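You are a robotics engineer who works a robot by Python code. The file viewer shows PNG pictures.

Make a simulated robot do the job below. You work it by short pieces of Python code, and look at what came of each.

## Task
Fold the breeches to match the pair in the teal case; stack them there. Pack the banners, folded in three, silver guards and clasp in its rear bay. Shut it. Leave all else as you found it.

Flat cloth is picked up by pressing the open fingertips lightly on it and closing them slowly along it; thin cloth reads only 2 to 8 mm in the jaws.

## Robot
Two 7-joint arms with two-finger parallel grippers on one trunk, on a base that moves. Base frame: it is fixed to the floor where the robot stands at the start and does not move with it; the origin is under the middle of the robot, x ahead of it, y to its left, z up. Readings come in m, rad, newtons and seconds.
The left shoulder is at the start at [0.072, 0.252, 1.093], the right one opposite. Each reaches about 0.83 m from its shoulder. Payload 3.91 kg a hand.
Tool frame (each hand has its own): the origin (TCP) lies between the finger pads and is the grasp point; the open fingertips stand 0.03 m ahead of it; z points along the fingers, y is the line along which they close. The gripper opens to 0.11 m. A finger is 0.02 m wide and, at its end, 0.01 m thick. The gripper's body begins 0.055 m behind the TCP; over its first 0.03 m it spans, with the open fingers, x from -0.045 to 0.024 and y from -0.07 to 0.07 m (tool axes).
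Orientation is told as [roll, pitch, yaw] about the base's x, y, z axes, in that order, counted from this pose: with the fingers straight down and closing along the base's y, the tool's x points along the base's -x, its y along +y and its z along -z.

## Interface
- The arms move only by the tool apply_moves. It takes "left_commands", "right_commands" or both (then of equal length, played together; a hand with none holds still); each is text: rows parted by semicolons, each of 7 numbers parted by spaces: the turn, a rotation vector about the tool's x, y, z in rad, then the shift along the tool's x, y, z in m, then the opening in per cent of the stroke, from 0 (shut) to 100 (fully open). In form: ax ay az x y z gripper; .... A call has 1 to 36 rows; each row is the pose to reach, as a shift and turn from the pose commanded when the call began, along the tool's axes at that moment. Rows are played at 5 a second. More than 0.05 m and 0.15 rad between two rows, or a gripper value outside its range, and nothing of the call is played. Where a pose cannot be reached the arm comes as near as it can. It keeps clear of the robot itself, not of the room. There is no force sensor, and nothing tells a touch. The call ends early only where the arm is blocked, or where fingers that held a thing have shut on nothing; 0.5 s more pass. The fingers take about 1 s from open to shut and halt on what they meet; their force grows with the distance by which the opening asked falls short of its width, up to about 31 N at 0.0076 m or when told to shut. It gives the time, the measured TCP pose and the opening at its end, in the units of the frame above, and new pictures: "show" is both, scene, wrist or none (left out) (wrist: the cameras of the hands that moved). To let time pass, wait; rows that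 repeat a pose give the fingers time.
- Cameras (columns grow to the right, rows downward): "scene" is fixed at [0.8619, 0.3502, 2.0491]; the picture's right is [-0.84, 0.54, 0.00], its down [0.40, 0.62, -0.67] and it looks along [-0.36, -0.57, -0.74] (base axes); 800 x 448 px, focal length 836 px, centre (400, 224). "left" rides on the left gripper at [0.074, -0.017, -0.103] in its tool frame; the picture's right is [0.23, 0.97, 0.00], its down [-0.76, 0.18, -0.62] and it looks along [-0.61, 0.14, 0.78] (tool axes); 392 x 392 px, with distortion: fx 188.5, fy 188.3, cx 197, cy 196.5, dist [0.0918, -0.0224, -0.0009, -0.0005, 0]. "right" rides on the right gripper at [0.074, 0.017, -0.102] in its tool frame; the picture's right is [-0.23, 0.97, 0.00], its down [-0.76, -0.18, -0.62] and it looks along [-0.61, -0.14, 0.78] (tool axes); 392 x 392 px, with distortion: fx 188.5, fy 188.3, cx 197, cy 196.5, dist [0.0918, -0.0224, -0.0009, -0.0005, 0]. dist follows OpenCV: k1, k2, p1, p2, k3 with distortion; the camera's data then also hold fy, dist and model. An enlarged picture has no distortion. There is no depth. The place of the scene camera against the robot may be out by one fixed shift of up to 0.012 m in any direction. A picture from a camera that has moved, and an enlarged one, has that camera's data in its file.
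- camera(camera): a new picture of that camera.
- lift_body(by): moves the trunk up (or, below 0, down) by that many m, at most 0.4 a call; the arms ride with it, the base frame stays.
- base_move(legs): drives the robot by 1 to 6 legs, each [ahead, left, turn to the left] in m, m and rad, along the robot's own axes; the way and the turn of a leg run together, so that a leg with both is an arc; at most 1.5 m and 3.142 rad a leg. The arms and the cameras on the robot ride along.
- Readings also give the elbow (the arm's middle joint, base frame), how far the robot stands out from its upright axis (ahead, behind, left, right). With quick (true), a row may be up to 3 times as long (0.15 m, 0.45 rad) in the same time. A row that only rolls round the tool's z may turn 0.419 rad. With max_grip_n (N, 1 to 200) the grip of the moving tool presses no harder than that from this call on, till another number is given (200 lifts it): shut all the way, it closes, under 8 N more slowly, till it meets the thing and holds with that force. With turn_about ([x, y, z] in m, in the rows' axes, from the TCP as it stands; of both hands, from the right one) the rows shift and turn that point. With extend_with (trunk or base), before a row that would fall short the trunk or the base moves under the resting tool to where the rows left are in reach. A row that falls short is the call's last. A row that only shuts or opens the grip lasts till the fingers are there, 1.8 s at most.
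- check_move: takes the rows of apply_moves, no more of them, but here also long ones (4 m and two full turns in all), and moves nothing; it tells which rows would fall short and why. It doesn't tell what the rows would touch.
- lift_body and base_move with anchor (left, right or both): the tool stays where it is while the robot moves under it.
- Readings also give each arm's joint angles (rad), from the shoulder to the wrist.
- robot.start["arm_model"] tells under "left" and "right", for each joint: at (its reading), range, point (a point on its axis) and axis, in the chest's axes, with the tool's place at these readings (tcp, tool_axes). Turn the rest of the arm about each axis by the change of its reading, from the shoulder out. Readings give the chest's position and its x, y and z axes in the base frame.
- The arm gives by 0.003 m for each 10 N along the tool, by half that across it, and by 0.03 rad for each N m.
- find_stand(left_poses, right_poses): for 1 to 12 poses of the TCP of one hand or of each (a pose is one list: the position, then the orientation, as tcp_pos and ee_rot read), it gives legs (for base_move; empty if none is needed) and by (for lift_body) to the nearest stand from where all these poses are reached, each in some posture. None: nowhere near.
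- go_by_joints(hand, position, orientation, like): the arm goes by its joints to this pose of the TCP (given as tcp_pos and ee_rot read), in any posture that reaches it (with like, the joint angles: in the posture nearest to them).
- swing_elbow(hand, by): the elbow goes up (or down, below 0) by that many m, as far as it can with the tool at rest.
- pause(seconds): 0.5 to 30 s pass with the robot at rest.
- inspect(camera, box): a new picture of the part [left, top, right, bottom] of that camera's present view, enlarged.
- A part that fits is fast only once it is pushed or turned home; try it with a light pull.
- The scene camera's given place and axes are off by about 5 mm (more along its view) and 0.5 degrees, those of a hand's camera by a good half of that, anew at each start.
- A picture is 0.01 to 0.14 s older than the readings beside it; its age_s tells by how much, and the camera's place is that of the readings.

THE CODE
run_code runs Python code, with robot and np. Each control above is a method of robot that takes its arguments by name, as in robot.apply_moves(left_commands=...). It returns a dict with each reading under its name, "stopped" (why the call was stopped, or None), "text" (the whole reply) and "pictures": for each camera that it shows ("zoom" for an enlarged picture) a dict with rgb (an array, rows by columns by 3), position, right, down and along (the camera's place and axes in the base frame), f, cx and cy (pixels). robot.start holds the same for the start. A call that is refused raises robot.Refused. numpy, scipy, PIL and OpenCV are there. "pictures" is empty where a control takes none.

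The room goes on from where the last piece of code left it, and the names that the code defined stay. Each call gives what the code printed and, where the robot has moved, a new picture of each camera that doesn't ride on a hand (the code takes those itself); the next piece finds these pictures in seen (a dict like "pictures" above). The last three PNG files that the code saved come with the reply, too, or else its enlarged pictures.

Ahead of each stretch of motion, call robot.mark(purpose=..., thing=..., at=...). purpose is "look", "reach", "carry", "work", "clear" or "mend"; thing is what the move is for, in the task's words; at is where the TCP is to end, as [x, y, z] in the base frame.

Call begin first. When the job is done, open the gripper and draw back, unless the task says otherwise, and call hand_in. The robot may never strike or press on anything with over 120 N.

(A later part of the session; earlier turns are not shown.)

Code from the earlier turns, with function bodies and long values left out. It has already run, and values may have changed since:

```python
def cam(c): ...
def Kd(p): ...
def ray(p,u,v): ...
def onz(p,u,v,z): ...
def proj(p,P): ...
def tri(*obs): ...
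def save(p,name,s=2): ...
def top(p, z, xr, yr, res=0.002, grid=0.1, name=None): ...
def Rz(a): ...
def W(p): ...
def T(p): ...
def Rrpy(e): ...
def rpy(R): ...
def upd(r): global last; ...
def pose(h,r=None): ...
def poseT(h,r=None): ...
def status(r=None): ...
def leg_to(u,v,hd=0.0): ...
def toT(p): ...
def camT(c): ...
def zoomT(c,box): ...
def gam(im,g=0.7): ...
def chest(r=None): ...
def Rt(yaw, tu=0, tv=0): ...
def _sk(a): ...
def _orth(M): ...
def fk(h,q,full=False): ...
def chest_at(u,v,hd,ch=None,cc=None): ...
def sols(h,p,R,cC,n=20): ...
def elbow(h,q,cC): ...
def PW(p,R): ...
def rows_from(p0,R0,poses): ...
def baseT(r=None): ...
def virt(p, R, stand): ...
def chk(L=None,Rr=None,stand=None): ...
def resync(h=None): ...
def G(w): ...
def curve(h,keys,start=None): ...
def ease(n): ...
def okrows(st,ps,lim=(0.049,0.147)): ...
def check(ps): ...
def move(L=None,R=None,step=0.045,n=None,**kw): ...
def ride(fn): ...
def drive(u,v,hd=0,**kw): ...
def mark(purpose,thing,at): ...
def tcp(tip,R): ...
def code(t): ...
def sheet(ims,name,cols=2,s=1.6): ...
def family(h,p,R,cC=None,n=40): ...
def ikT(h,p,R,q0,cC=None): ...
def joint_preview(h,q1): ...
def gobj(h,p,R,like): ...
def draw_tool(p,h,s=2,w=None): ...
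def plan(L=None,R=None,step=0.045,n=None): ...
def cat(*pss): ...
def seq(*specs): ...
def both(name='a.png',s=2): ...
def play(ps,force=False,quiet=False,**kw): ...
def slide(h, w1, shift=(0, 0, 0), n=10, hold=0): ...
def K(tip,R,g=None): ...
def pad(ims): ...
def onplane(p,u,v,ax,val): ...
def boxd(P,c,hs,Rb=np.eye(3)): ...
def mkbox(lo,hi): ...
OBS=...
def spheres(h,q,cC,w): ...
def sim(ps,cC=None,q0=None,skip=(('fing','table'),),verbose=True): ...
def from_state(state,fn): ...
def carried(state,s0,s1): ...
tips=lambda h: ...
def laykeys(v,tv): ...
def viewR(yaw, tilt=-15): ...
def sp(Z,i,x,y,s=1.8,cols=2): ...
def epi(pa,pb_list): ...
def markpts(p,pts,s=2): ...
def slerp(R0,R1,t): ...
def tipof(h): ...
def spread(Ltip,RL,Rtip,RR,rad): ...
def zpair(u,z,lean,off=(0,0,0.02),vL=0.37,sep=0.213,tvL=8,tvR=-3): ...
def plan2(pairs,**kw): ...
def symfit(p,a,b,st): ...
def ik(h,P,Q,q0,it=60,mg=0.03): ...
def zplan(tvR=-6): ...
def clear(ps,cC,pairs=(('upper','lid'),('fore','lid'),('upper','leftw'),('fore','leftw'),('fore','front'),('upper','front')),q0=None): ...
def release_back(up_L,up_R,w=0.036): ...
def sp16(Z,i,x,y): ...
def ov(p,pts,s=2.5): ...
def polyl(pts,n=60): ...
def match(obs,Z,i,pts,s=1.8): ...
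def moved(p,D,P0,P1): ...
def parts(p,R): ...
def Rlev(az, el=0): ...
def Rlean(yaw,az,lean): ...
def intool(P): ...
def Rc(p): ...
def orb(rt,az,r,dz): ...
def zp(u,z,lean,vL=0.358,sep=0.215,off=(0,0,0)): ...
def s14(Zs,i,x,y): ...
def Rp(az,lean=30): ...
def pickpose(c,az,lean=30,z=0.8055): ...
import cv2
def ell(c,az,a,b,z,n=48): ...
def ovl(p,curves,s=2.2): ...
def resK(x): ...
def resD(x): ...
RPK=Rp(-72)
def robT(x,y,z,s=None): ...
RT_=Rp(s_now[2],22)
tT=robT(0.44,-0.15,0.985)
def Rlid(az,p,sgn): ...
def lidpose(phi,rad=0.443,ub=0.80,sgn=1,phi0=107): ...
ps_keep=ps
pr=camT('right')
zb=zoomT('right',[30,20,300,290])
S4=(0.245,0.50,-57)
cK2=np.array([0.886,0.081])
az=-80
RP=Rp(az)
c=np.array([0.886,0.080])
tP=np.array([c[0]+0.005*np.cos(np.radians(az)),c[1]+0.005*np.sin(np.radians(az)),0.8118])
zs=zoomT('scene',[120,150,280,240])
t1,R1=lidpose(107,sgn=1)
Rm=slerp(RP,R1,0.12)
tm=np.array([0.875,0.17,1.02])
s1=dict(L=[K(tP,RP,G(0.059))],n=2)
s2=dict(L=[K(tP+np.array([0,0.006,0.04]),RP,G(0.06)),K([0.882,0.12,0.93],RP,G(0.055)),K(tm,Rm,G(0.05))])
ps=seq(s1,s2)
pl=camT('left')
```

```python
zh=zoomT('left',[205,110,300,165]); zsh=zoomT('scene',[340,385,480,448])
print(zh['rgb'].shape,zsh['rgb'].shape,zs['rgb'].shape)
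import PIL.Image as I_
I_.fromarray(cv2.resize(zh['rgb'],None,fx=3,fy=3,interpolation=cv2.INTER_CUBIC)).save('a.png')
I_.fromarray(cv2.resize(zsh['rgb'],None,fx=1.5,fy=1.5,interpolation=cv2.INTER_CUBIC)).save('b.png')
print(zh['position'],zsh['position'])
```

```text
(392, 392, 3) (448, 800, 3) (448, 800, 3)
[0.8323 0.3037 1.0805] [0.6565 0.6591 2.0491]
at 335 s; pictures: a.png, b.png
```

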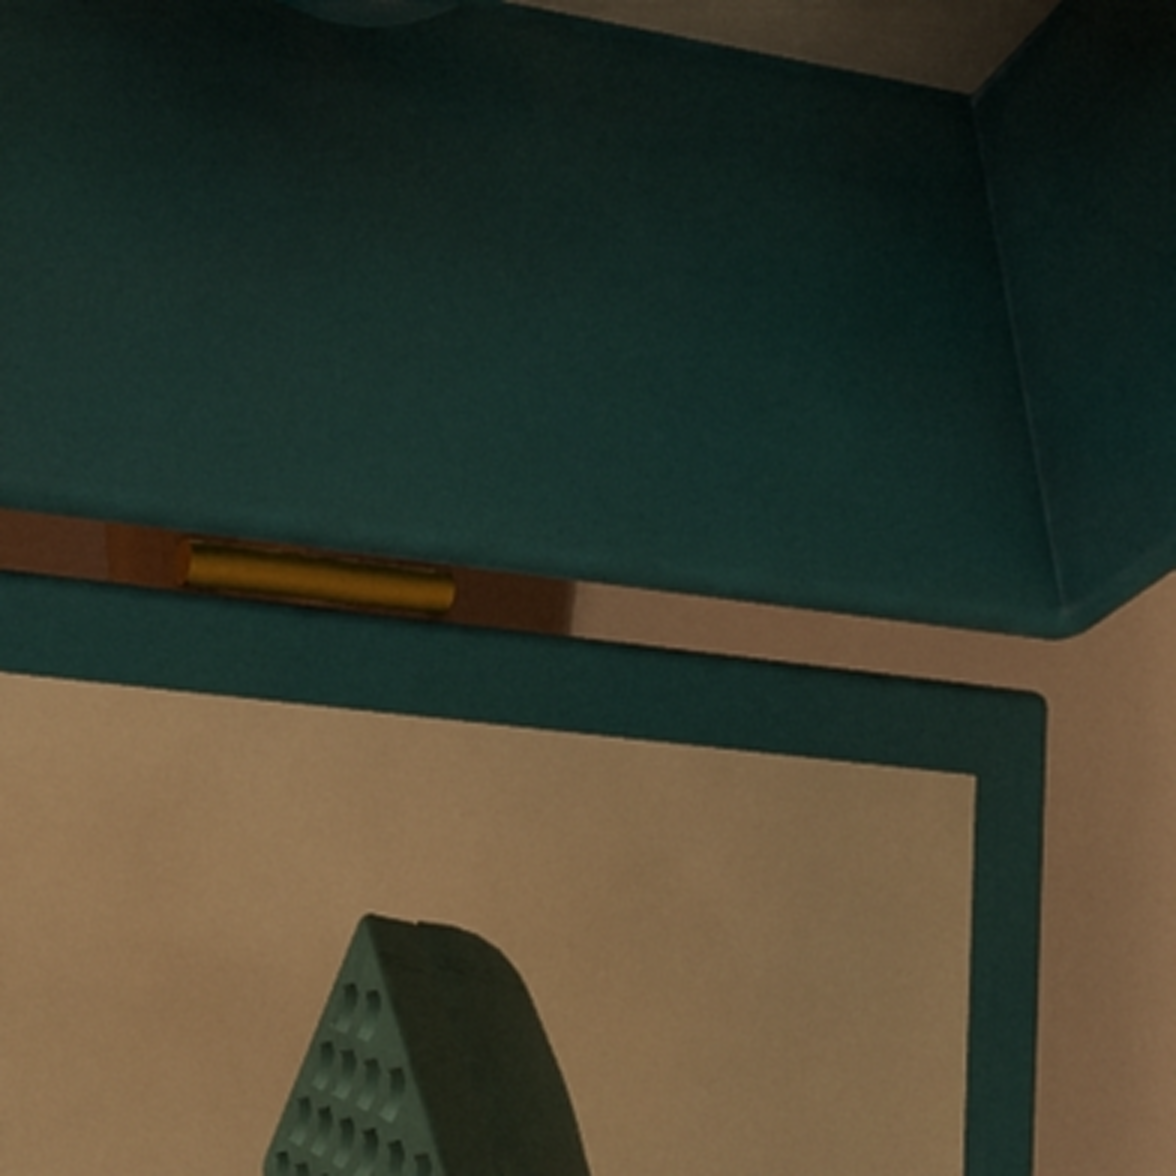

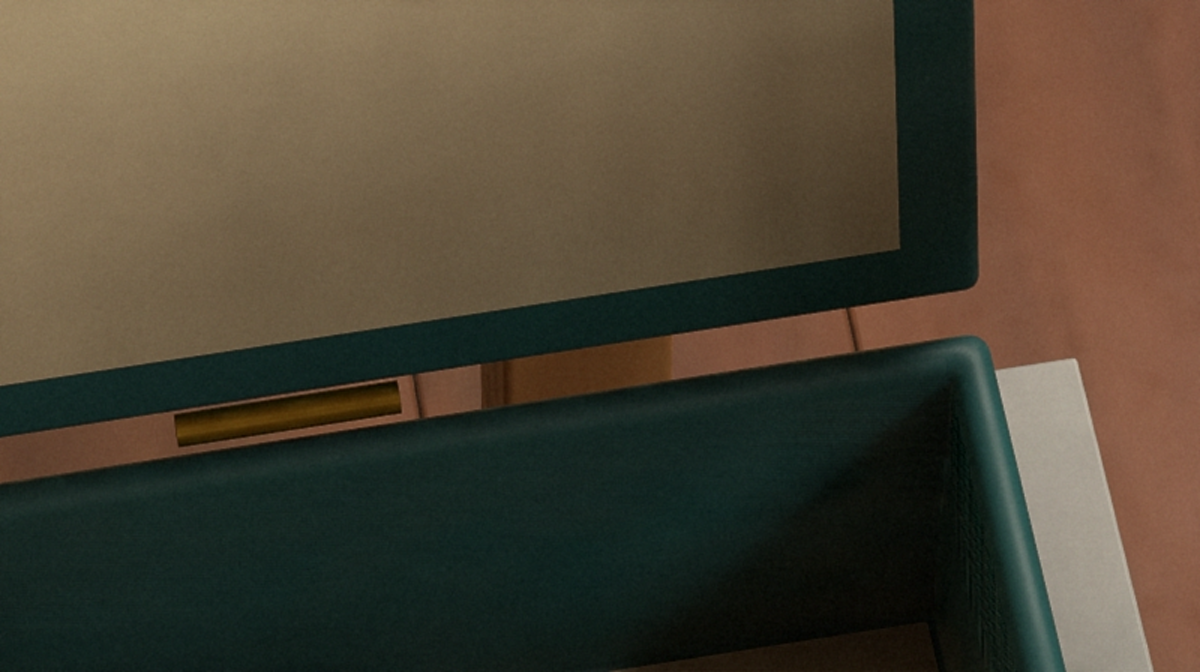

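```python
cb=onz(zh,973/3,97/3,0.8055); print('floor corner',cb)
print('rim corner',onplane(zh,1062/3,608/3,1,cb[1]),onplane(zh,1062/3,608/3,0,cb[0]))
for vv in (0.02,0.025,0.03,0.035):
    print(vv,[np.round(onplane(zh,x/3,y/3,1,vv),4) for x,y in ((188,565),(455,590))],[np.round(onplane(zsh,x/1.5,y/1.5,1,vv),4) for x,y in ((177,431),(400,398))])
print('scene floor corner',onz(zsh,928/1.5,624/1.5,0.8055),'rim',[onz(zsh,962/1.5,368/1.5,zz) for zz in (0.90,0.906)])
for vv in (-0.09,-0.10,-0.11,-0.12):
    print(vv,[np.round(onplane(zs,x/2,y/2,1,vv),4) for x,y in ((400,370),(1110,285),(352,640),(1248,528))])
pls=camT('scene')
for vv in (-0.08,-0.09,-0.10):
    print(vv,np.round(onplane(pls,440,191,1,vv),4))
print('lining low corner',np.round(onplane(zsh,900/1.5,249/1.5,1,0.02),4),np.round(onplane(zh,975/3,775/3,1,0.02),4))
```

```text
floor corner [1.0984 0.0448 0.8055]
rim corner [1.0976 0.0448 0.8966] [1.0984 0.044  0.896 ]
0.02 [array([0.9667, 0.02  , 0.8911]), array([1.0102, 0.02  , 0.8897])] [array([0.6118, 0.02  , 0.9044]), array([0.5716, 0.02  , 0.9045])]
0.025 [array([0.9644, 0.025 , 0.8944]), array([1.007 , 0.025 , 0.8931])] [array([0.6121, 0.025 , 0.9134]), array([0.5723, 0.025 , 0.9134])]
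0.03 [array([0.962 , 0.03  , 0.8978]), array([1.0039, 0.03  , 0.8965])] [array([0.6125, 0.03  , 0.9224]), array([0.5729, 0.03  , 0.9224])]
0.035 [array([0.9596, 0.035 , 0.9011]), array([1.0008, 0.035 , 0.8998])] [array([0.6128, 0.035 , 0.9313]), array([0.5736, 0.035 , 0.9313])]
scene floor corner [0.4728 0.0284 0.8055] rim [array([0.4706, 0.028 , 0.9   ]), array([0.4716, 0.0313, 0.906 ])]
-0.09 [array([ 0.8262, -0.09  ,  1.3337]), array([ 0.7409, -0.09  ,  1.3345]), array([ 0.8416, -0.09  ,  1.2885]), array([ 0.7302, -0.09  ,  1.2897])]
-0.1 [array([ 0.8285, -0.1   ,  1.3242]), array([ 0.742 , -0.1   ,  1.3249]), array([ 0.844 , -0.1   ,  1.2783]), array([ 0.7312, -0.1   ,  1.2796])]
-0.11 [array([ 0.8308, -0.11  ,  1.3147]), array([ 0.7431, -0.11  ,  1.3154]), array([ 0.8465, -0.11  ,  1.2682]), array([ 0.7322, -0.11  ,  1.2695])]
-0.12 [array([ 0.833 , -0.12  ,  1.3051]), array([ 0.7443, -0.12  ,  1.3058]), array([ 0.849, -0.12 ,  1.258]), array([ 0.7332, -0.12  ,  1.2593])]
-0.08 [ 0.482  -0.08    1.2802]
-0.09 [ 0.4797 -0.09    1.2698]
-0.1 [ 0.4773 -0.1     1.2594]
lining low corner [0.4816 0.02   0.9309] [1.0998 0.02   0.9114]
at 335 s; pictures: none, as the robot has not moved
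```

```python
HV,HZ=0.031,0.898
R1=Rlid(-80,-8,1)
bar0=np.array([0.79,-0.083,1.326])
tpre=bar0-R1[:,2]*0.065
ps=plan(L=[K([0.835,0.11,1.19],slerp(Rm,R1,0.6),G(0.035)),K(tpre,R1,G(0.026))],step=0.042)
print(len(ps['left']),check(ps)['text']); sim(ps)
mark('reach','handle of the teal case lid',tcp(bar0+R1[:,2]*0.012,R1))
play(ps)
pl=camT('left'); z1=zoomT('left',[110,70,290,250]); ps_=camT('scene')
sheet([pl['rgb'],z1['rgb']],'a.png',2,2.2)
```

```text
14 every row is in reach
  left ikerr 0.000 close: [('fing-lid', (0.056, 13)), ('fing-handle', (0.056, 13)), ('body-lid', (0.108, 13))] elb end [0.8  0.49 1.22] q end [ 2.56  0.73 -1.69  1.57  0.43 -0.45 -0.16] lim [0.36 1.13 0.78 0.53 1.42 0.94 2.84]
left at [0.7729 0.0092 1.3138] err mm [-0.7 -0.4  1. ] rot err 0.003 w 0.0254 q [ 2.56  0.72 -1.68  1.57  0.45 -0.45 -0.18] elb [0.79 0.49 1.22]
rows 14 t 337.8 chest z 1.1086
at 338 s; pictures: scene, a.png
```

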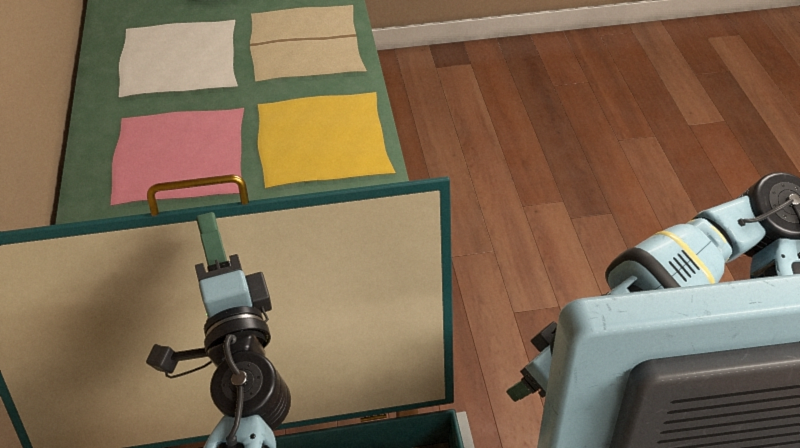

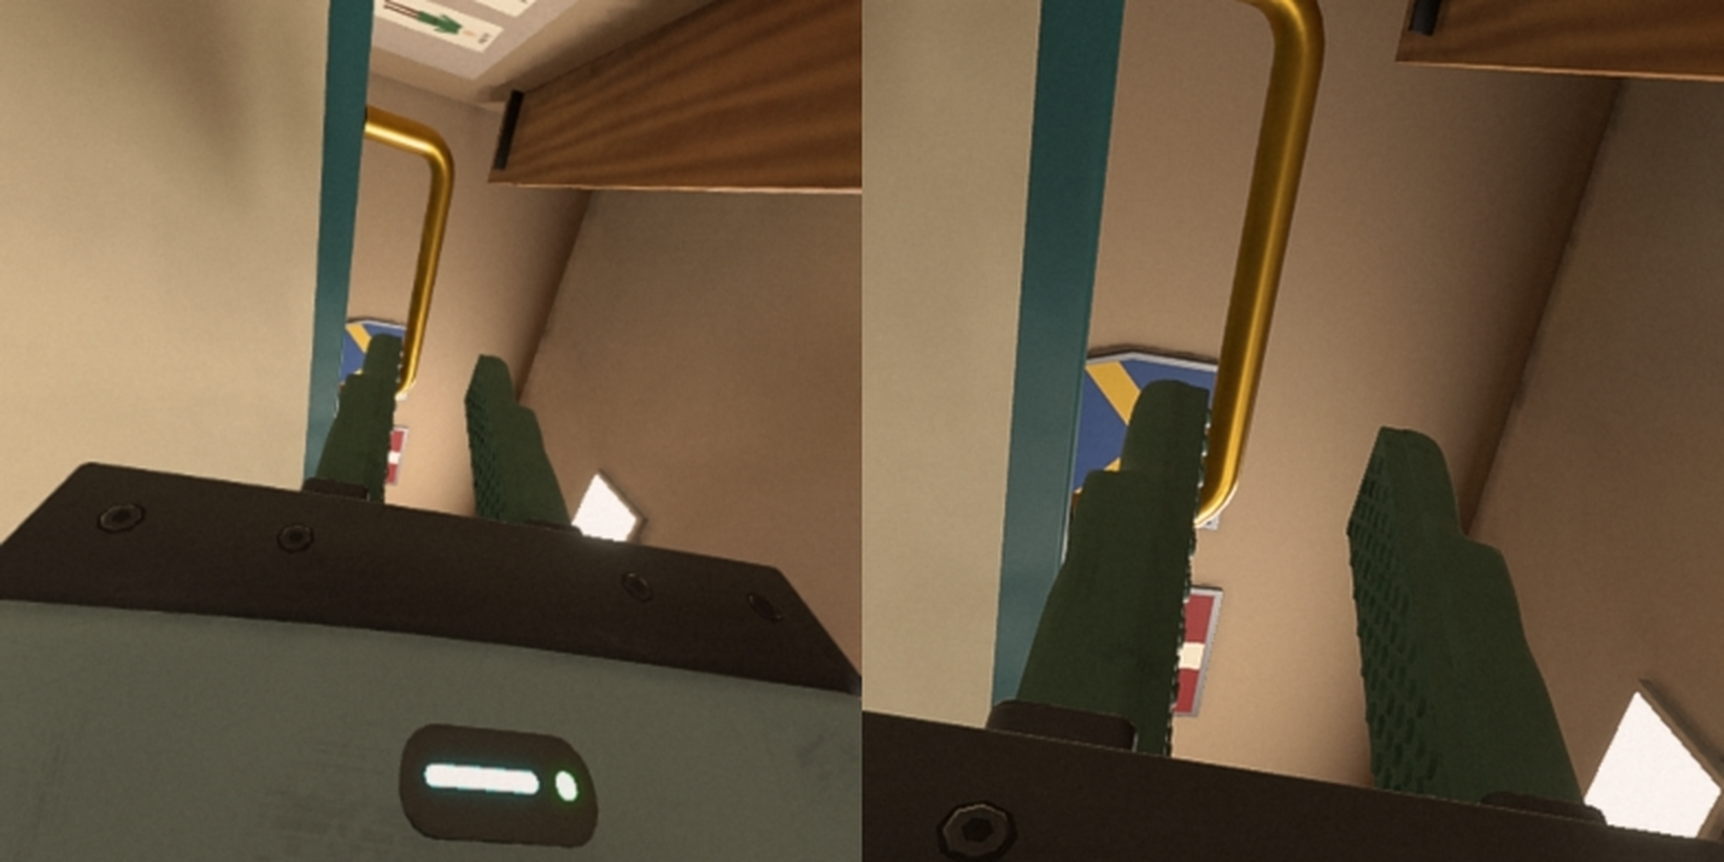

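```python
zs2=zoomT('scene',[120,165,280,255]); save(zs2['rgb'],'b.png')
for vv in (-0.075,-0.085,-0.095,-0.105):
    print(vv,[np.round(onplane(z1,(x-862)/2.2,y/2.2,1,vv),4) for x,y in ((1296,70),(1260,270),(1228,450))],np.round(onplane(pl,366/2.2,121/2.2,1,vv+0.009),4))
pL,RLm=poseT('left')[:2]
ft=pL+RLm@np.array([0,0.0127+0.006,0.03]); print('upper fingertip',ft,proj(zs2,ft)*2)
```

```text
-0.075 [array([ 0.8335, -0.075 ,  1.3198]), array([ 0.7973, -0.075 ,  1.3201]), array([ 0.7581, -0.075 ,  1.3204])] [ 0.8462 -0.066   1.288 ]
-0.085 [array([ 0.8338, -0.085 ,  1.3217]), array([ 0.7957, -0.085 ,  1.322 ]), array([ 0.7545, -0.085 ,  1.3224])] [ 0.8472 -0.076   1.2883]
-0.095 [array([ 0.834 , -0.095 ,  1.3236]), array([ 0.7942, -0.095 ,  1.3239]), array([ 0.751 , -0.095 ,  1.3243])] [ 0.8482 -0.086   1.2885]
-0.105 [array([ 0.8343, -0.105 ,  1.3255]), array([ 0.7926, -0.105 ,  1.3258]), array([ 0.7474, -0.105 ,  1.3262])] [ 0.8492 -0.096   1.2888]
upper fingertip [ 0.7777 -0.0175  1.3364] [[804.5023 594.562 ]]
at 338 s; pictures: b.png
```

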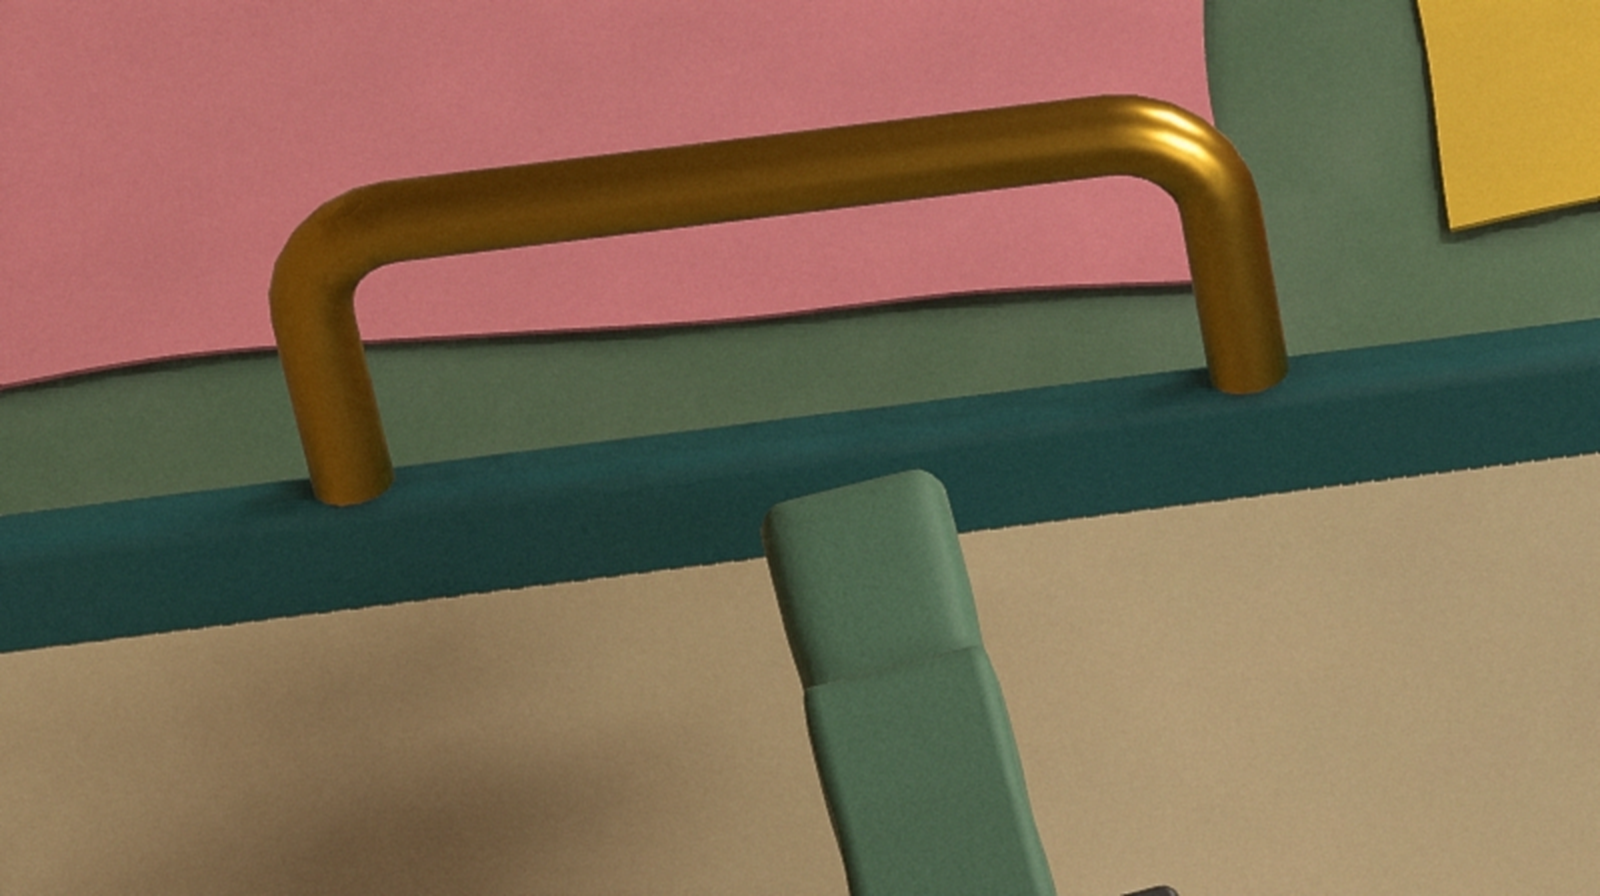

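```python
barm=onz(zs2,(770-44)/2,(178+112)/2,1.3225); print(barm)
print([np.round(onz(zs2,(x-44)/2,(y+112)/2,1.288),4) for x,y in ((352,490),(1248,378))])
rad=np.hypot(barm[1]-HV,barm[2]-HZ); phi0=np.degrees(np.arctan2(barm[2]-HZ,barm[1]-HV)); print(rad,phi0)
def lidpose(phi,rad,phi0,ub=0.79,dep=0.013):
    f=(phi0-phi)/phi0
    az=np.interp(f,[0,0.35,0.7,1],[-80,-84,-92,-90]); p=np.interp(f,[0,0.3,0.7,1],[-8,-2,16,36])
    R=Rlid(az,p,1); bar=np.array([ub,HV+rad*np.cos(np.radians(phi)),HZ+rad*np.sin(np.radians(phi))])
    return bar+R[:,2]*dep,R
resync()
t_,R_=lidpose(phi0,rad,phi0)
s1=plan(L=[K(t_,R_,G(0.026))],step=0.025)
rows_=[list(x) for x in s1['left']]
for phi in np.linspace(phi0,0.8,26)[1:]:
    t2,R2=lidpose(phi,rad,phi0); rows_.append([tcp(t2,R2),R2,G(0.026)])
ps={'left':rows_}
print(len(rows_),check(ps)['text'])
OBS_keep=dict(OBS); 
sim(ps,skip=(('fing','table'),('fing','lid'),('fing','handle'),('body','lid'),('body','handle')))
```

```text
[ 0.7893 -0.0831  1.3225]
[array([ 0.8464, -0.0722,  1.288 ]), array([ 0.7366, -0.0732,  1.288 ])]
0.43957642168148126 105.04938404653028
29 every row is in reach
  left ikerr 0.000 close: [('fing-leftw', (0.016, 28)), ('fing-div', (0.054, 28)), ('wrist-lid', (0.073, 3))] elb end [0.59 0.86 0.94] q end [ 2.74  2.44 -2.06  2.33  1.76 -1.1  -2.26] lim [0.03 0.13 0.51 0.16 0.82 0.86 0.74]
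at 338 s; pictures: scene
```

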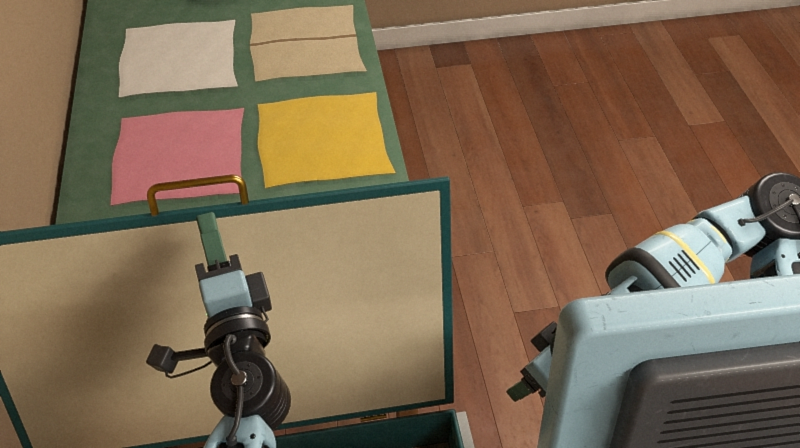

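```python
DEP=0.019
t_,R_=lidpose(phi0,rad,phi0,dep=DEP)
ps=plan(L=[K(t_-R_[:,2]*0.045,R_,G(0.026)),K(t_,R_,G(0.026))],step=0.022)
print(len(ps['left']),check(ps)['text'])
mark('reach','handle of the teal case lid',tcp(t_,R_))
play(ps)
z1=zoomT('left',[130,100,270,240])
play({'left':slide('left',0.0,(0,0,0),2,1)})
z2=zoomT('left',[130,100,270,240]); zs3=zoomT('scene',[120,150,280,240])
sheet([z1['rgb'],z2['rgb']],'a.png',2,2); save(zs3['rgb'],'b.png')
```

```text
5 every row is in reach
left at [ 0.7877 -0.0724  1.3206] err mm [-0.4  0.  -0.4] rot err 0.007 w 0.0254 q [ 2.52  0.47 -1.73  1.15  0.48 -0.27 -0.19] elb [0.76 0.41 1.22]
rows 5 t 339.3 chest z 1.109
left at [ 0.7875 -0.0726  1.3181] err mm [-0.6 -0.2 -2.9] rot err 0.005 w 0.0097 q [ 2.53  0.47 -1.74  1.16  0.49 -0.27 -0.19] elb [0.76 0.41 1.22]
rows 3 t 340.8 chest z 1.1089
at 341 s; pictures: scene, a.png, b.png
```

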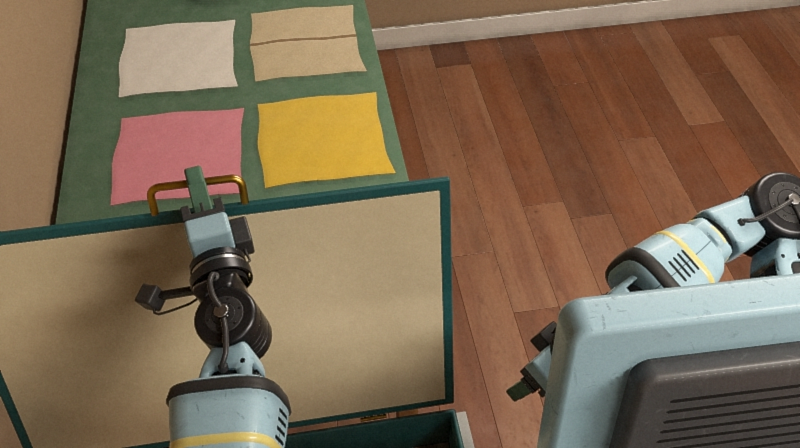

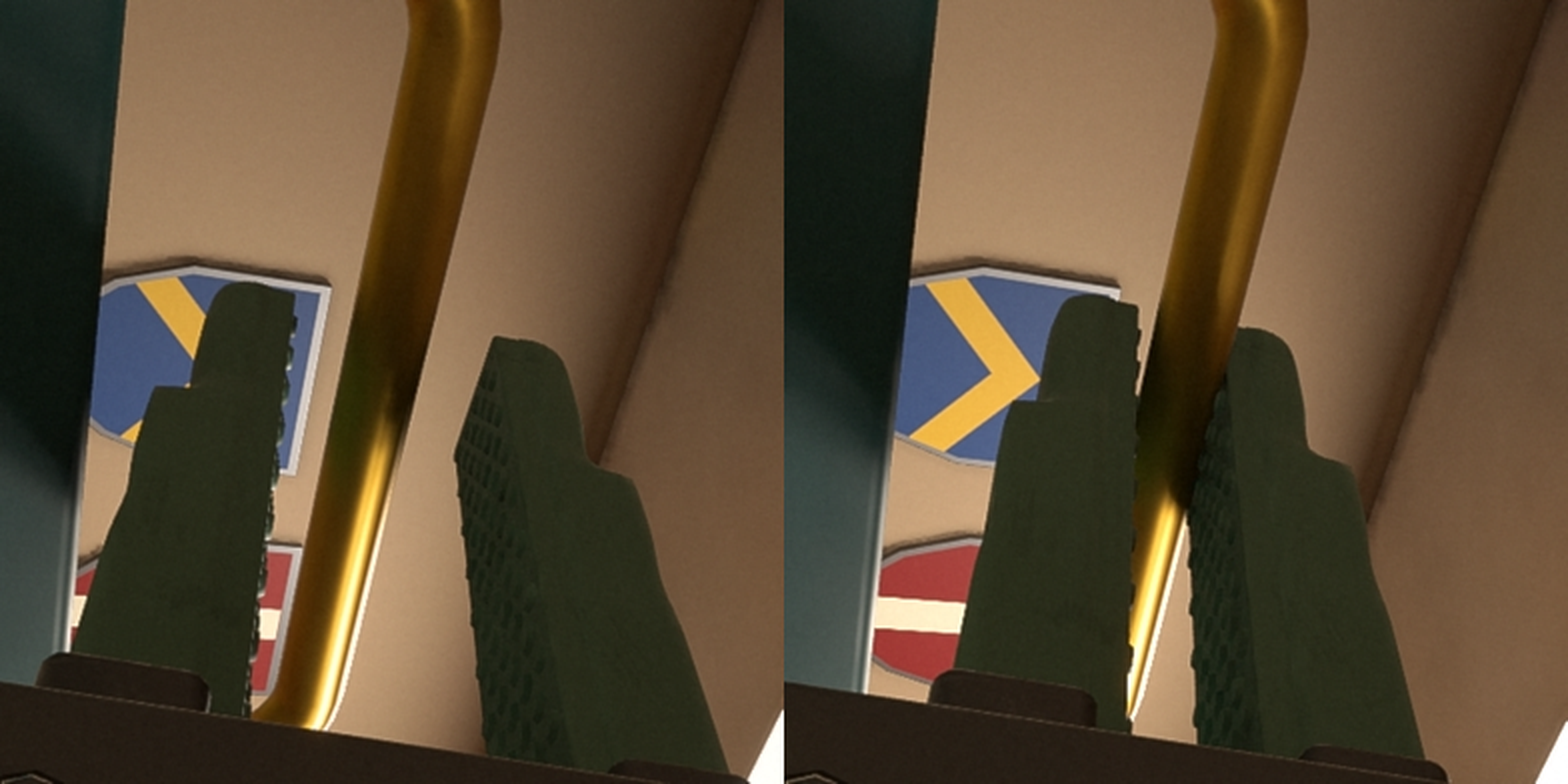

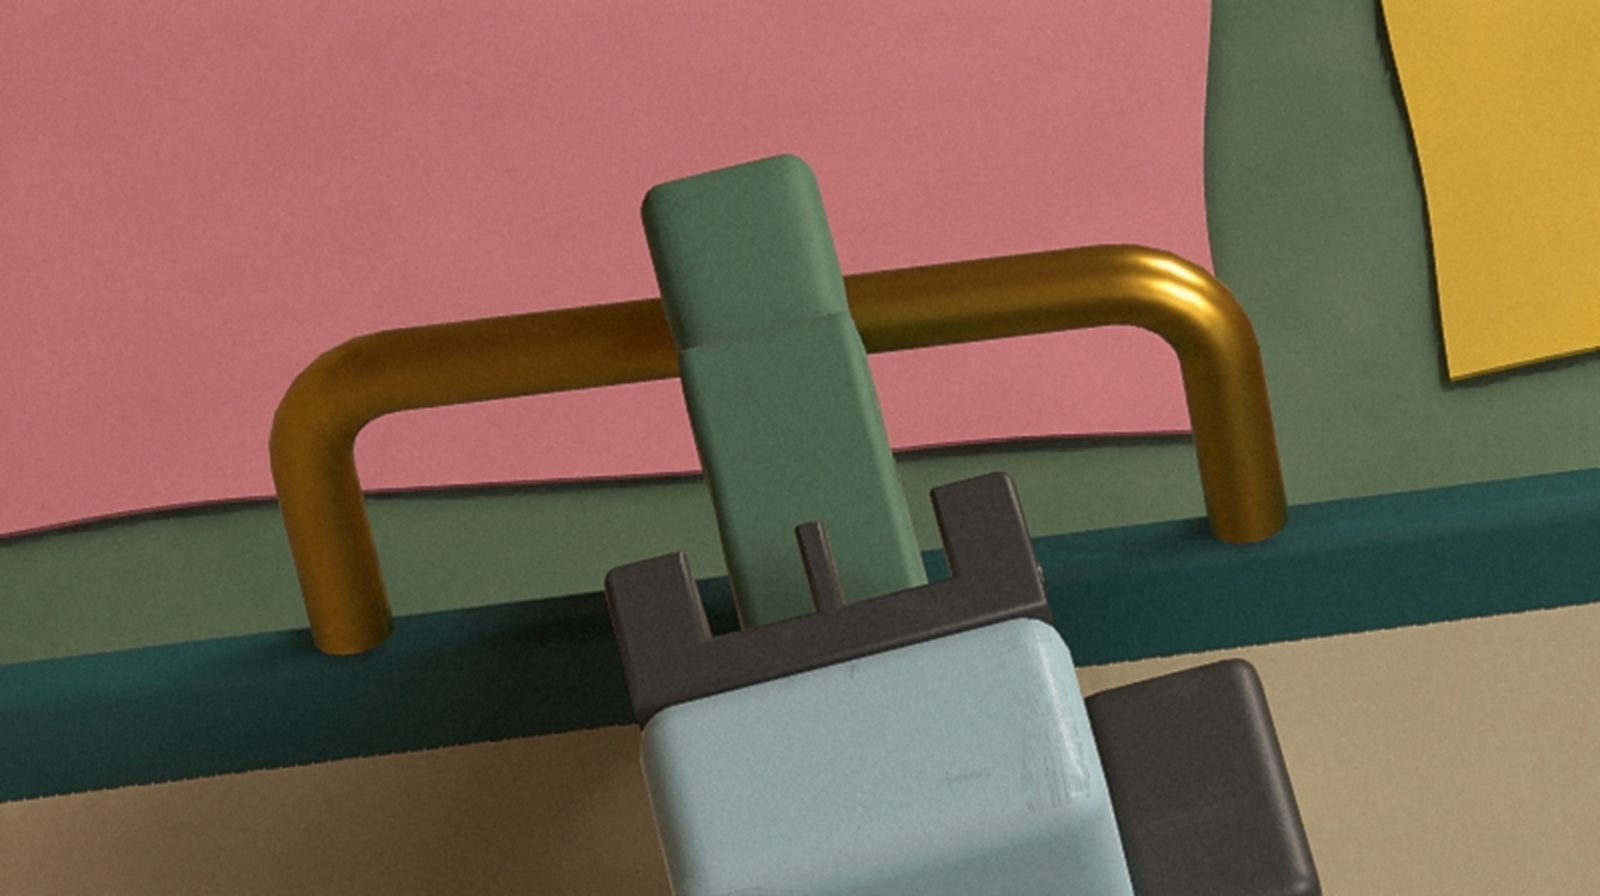

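```python
rad=np.hypot(-0.083-HV,1.3196-HZ); phi0=np.degrees(np.arctan2(1.3196-HZ,-0.083-HV)); print(rad,phi0)
def arc(phis,rad_):
    rows_=[]
    for phi in phis:
        t2,R2=lidpose(phi,rad_,phi0,dep=DEP); rows_.append([tcp(t2,R2),R2,0.0])
    return {'left':rows_}
def barnow():
    p_,R_=poseT('left')[:2]; b_=p_+R_[:,2]*(0.03-DEP)
    return np.round(b_,4),round(np.hypot(b_[1]-HV,b_[2]-HZ),4),round(np.degrees(np.arctan2(b_[2]-HZ,b_[1]-HV)),2)
ps=arc([103.5,101,97.5,93.5,89,84.5,80,76,73],rad)
print(check(ps)['text'])
mark('work','shut the lid of the teal case',tcp(*lidpose(0.8,rad,phi0,dep=DEP)))
play(ps); print(barnow())
z2=zoomT('left',[130,100,270,240]); pl=camT('left')
sheet([pl['rgb'],z2['rgb']],'a.png',2,2)
```

```text
0.4367408384843351 105.13085300932859
every row is in reach
left at [0.7882 0.1731 1.3182] err mm [-0.5  3.5  2.9] rot err 0.018 w 0.0097 q [ 2.68  1.18 -1.6   1.96  1.1  -0.5  -0.77] elb [0.81 0.64 1.18]
rows 9 t 343.1 chest z 1.1088
(array([0.7895, 0.1622, 1.3187]), np.float64(0.4407), np.float64(72.68))
at 343 s; pictures: scene, a.png
```

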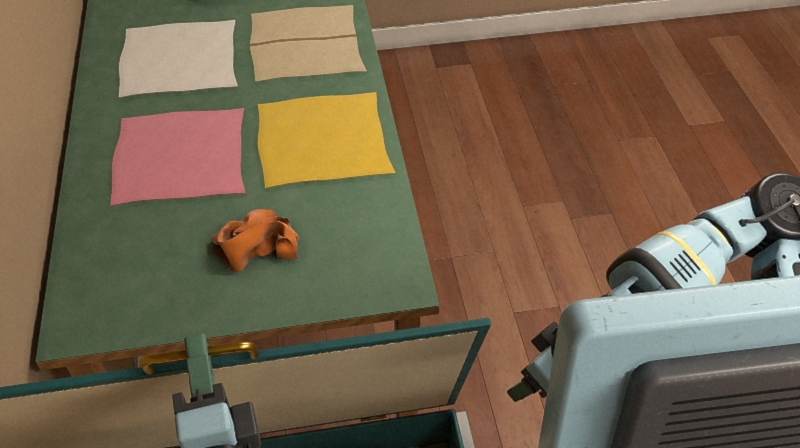

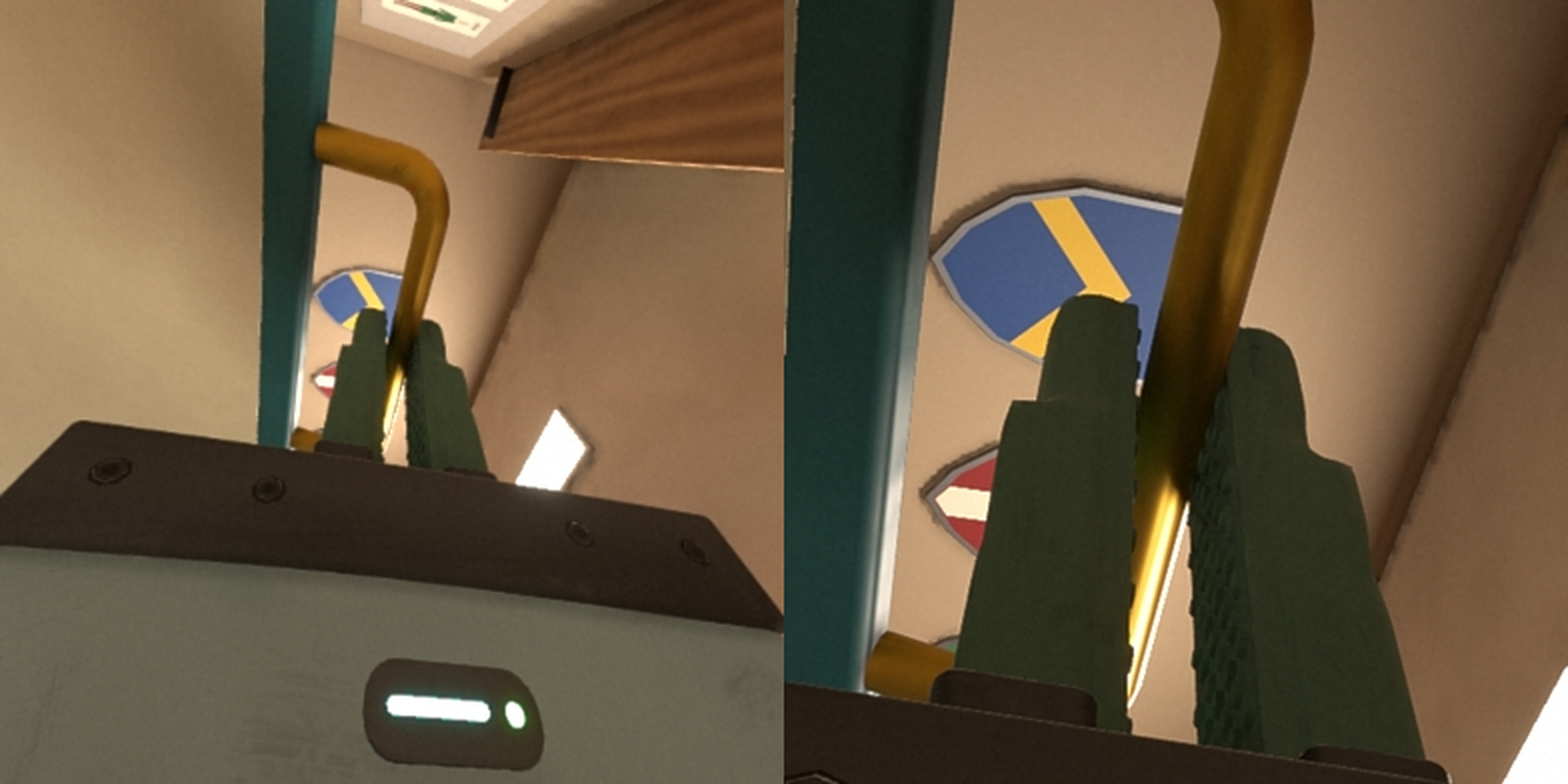

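```python
zo=zoomT('scene',[190,195,324,280]); save(zo['rgb'],'a.png')
zp_=zoomT('left',[165,0,285,70]); save(zp_['rgb'],'b.png')
print([np.round(onz(seen['scene'] if False else camT('scene'),x,y,0.78),3) for x,y in ((212,245),(298,245),(255,210),(237,270),(112,204),(245,192),(120,118))])
```

```text
[array([ 0.85 , -0.486,  0.78 ]), array([ 0.679, -0.458,  0.78 ]), array([ 0.76 , -0.569,  0.78 ]), array([ 0.802, -0.413,  0.78 ]), array([ 1.055, -0.636,  0.78 ]), array([ 0.778, -0.626,  0.78 ]), array([ 1.055, -0.915,  0.78 ])]
at 343 s; pictures: a.png, b.png
```

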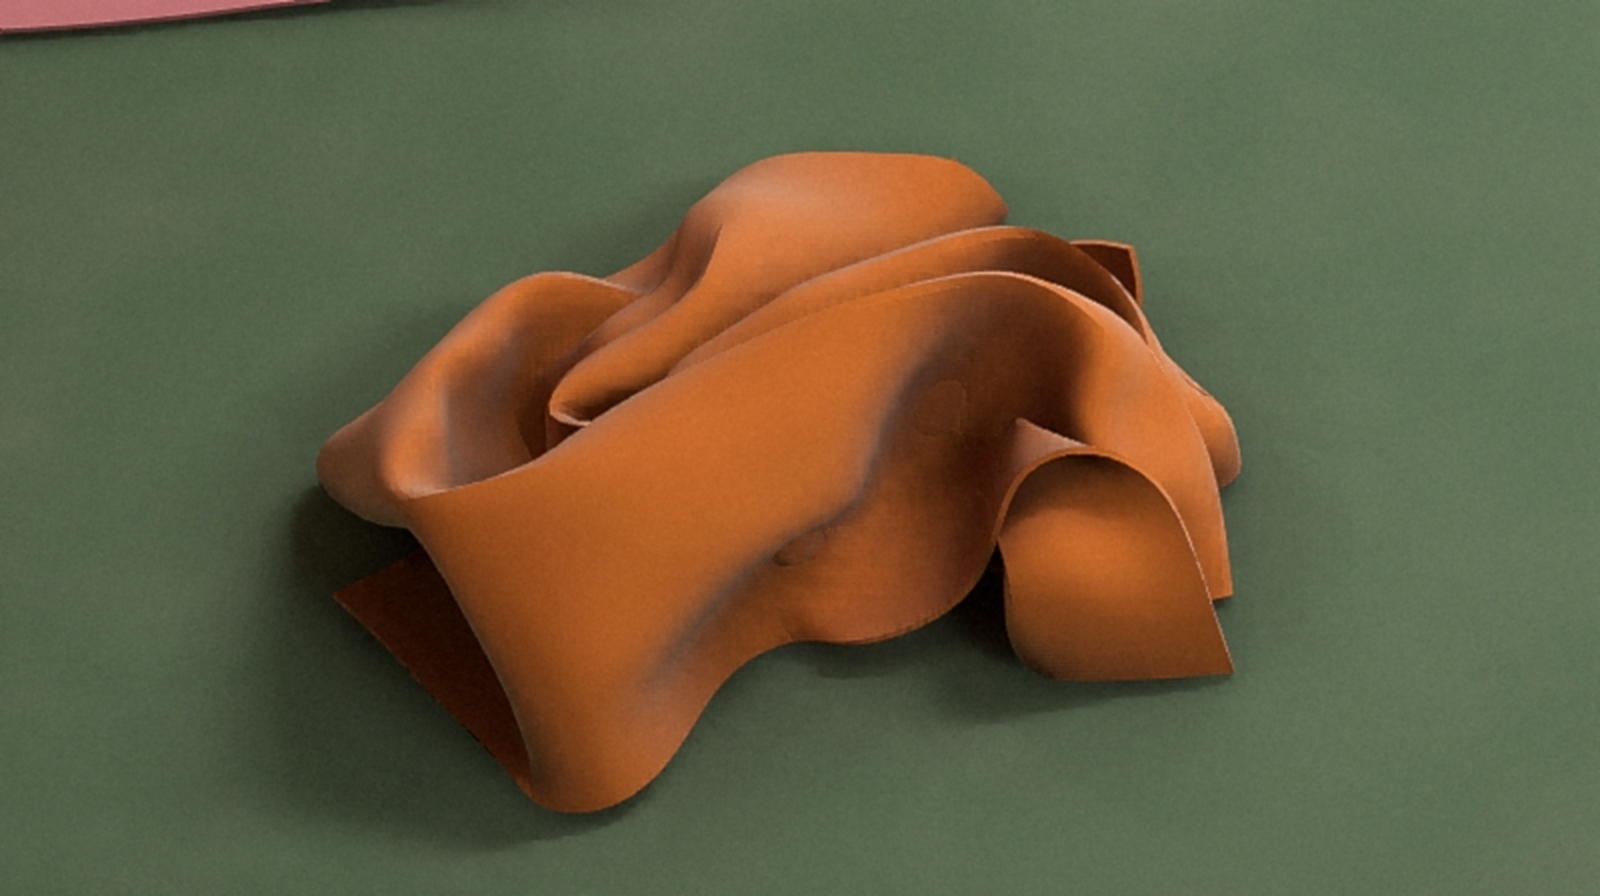

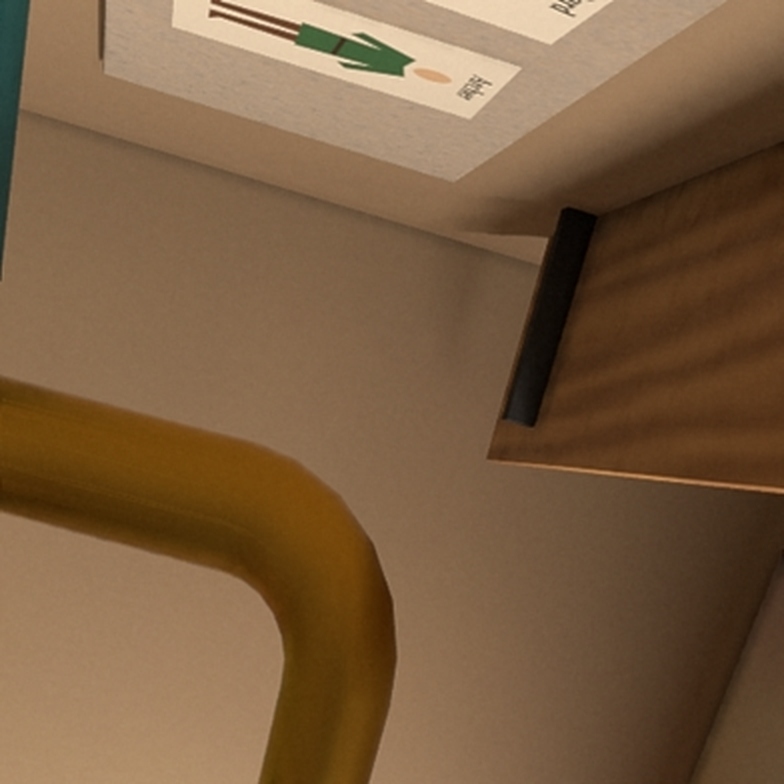

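```python
HV=0.036; rad=0.4385
print(barnow())
ps=arc(list(np.linspace(71,14,14))+[11.5,10],rad)
print(check(ps)['text']); sim(ps,skip=(('fing','table'),('fing','lid'),('fing','handle'),('body','lid'),('body','handle')))
mark('work','shut the lid of the teal case',tcp(*lidpose(0.8,rad,phi0,dep=DEP)))
play(ps); print(barnow())
z2=zoomT('left',[130,100,270,240]); pl=camT('left'); pr=camT('right')
sheet([pl['rgb'],z2['rgb'],pr['rgb']],'a.png',3,1.5)
```

```text
(array([0.7895, 0.1622, 1.3187]), np.float64(0.4392), np.float64(73.3))
every row is in reach
  left ikerr 0.000 close: [('fing-leftw', (0.056, 15)), ('fing-div', (0.111, 15)), ('upper-table', (0.117, 15))] elb end [0.61 0.87 0.98] q end [ 2.66  2.36 -1.88  2.35  1.95 -1.03 -2.22] lim [0.19 0.21 0.69 0.16 0.78 0.97 0.78]
left at [0.7882 0.4758 0.9763] err mm [-2.  -1.6 -3.3] rot err 0.011 w 0.0097 q [ 2.52  2.34 -1.85  2.35  2.02 -0.93 -2.28] elb [0.61 0.88 1.  ]
rows 16 t 346.7 chest z 1.1092
(array([0.788 , 0.4662, 0.9709]), np.float64(0.4363), np.float64(9.62))
at 347 s; pictures: scene, a.png
```

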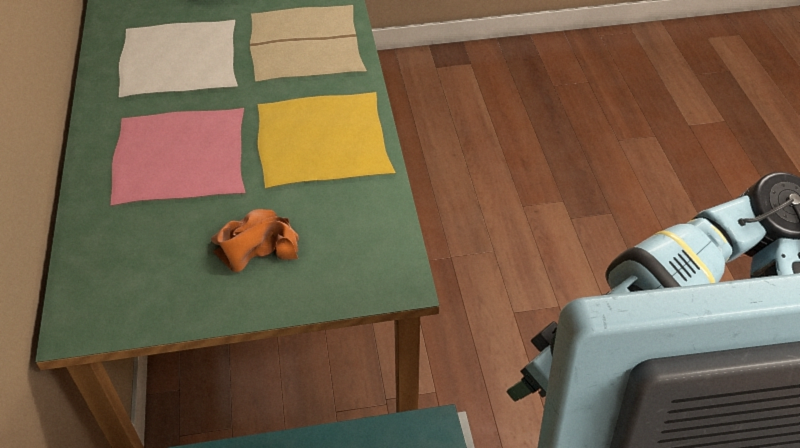

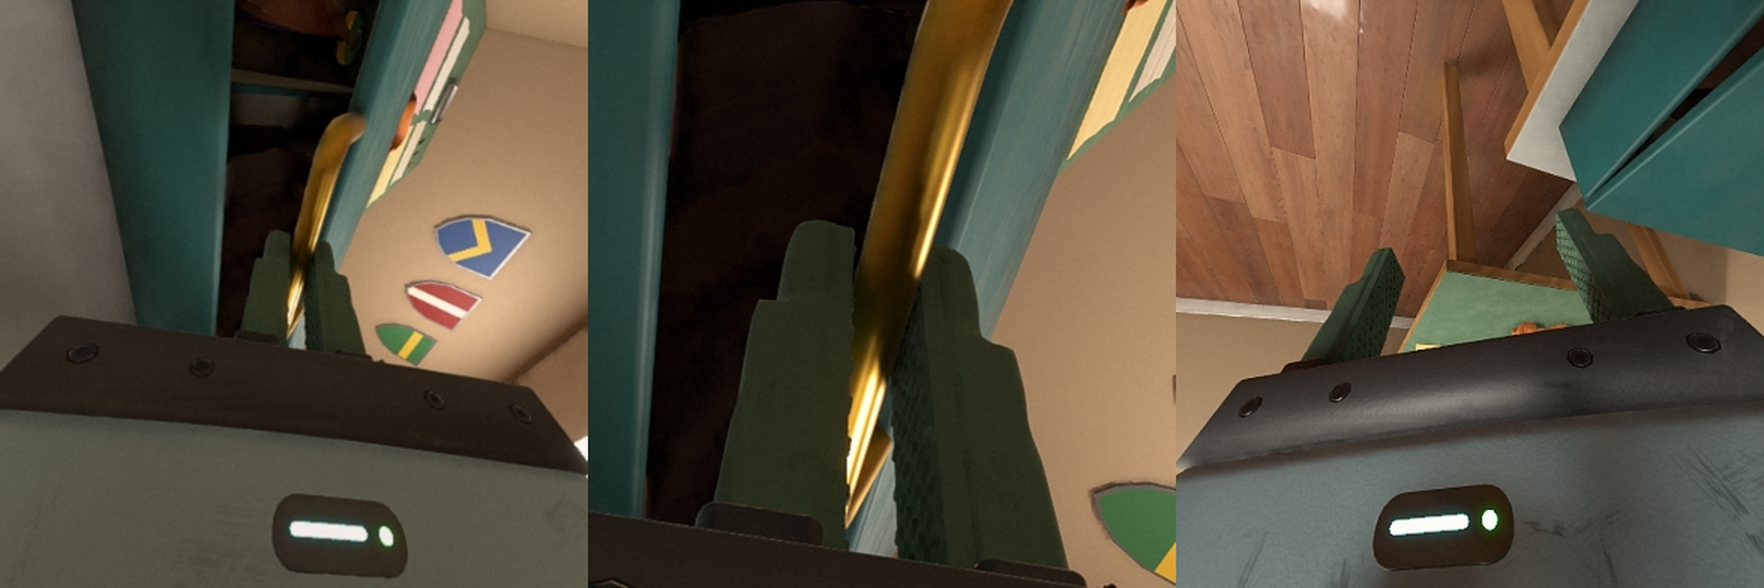

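```python
rad=0.437
ps=arc([7.5,5,3,1.7,0.9,0.5],rad)
print(check(ps)['text']); sim(ps,skip=(('fing','table'),('fing','lid'),('fing','handle'),('body','lid'),('body','handle')))
mark('work','shut the lid of the teal case',tcp(*lidpose(0.5,rad,phi0,dep=DEP)))
play(ps); print(barnow())
pl=camT('left'); pr=camT('right'); z2=zoomT('right',[250,0,392,160])
sheet([pl['rgb'],z2['rgb']],'a.png',2,2.2)
```

```text
every row is in reach
  left ikerr 0.000 close: [('fing-leftw', (0.019, 5)), ('fing-div', (0.05, 5)), ('body-table', (0.087, 5))] elb end [0.61 0.88 1.01] q end [ 2.47  2.34 -2.01  2.33  1.87 -0.85 -2.33] lim [0.46 0.22 0.55 0.17 0.89 1.09 0.67]
left at [0.7877 0.4808 0.9107] err mm [-2.3 -1.1  2.5] rot err 0.013 w 0.0097 q [ 2.47  2.34 -2.01  2.33  1.88 -0.85 -2.33] elb [0.61 0.88 1.01]
rows 6 t 348.2 chest z 1.1088
(array([0.7876, 0.4718, 0.9044]), np.float64(0.4358), np.float64(0.84))
at 348 s; pictures: scene, a.png
```

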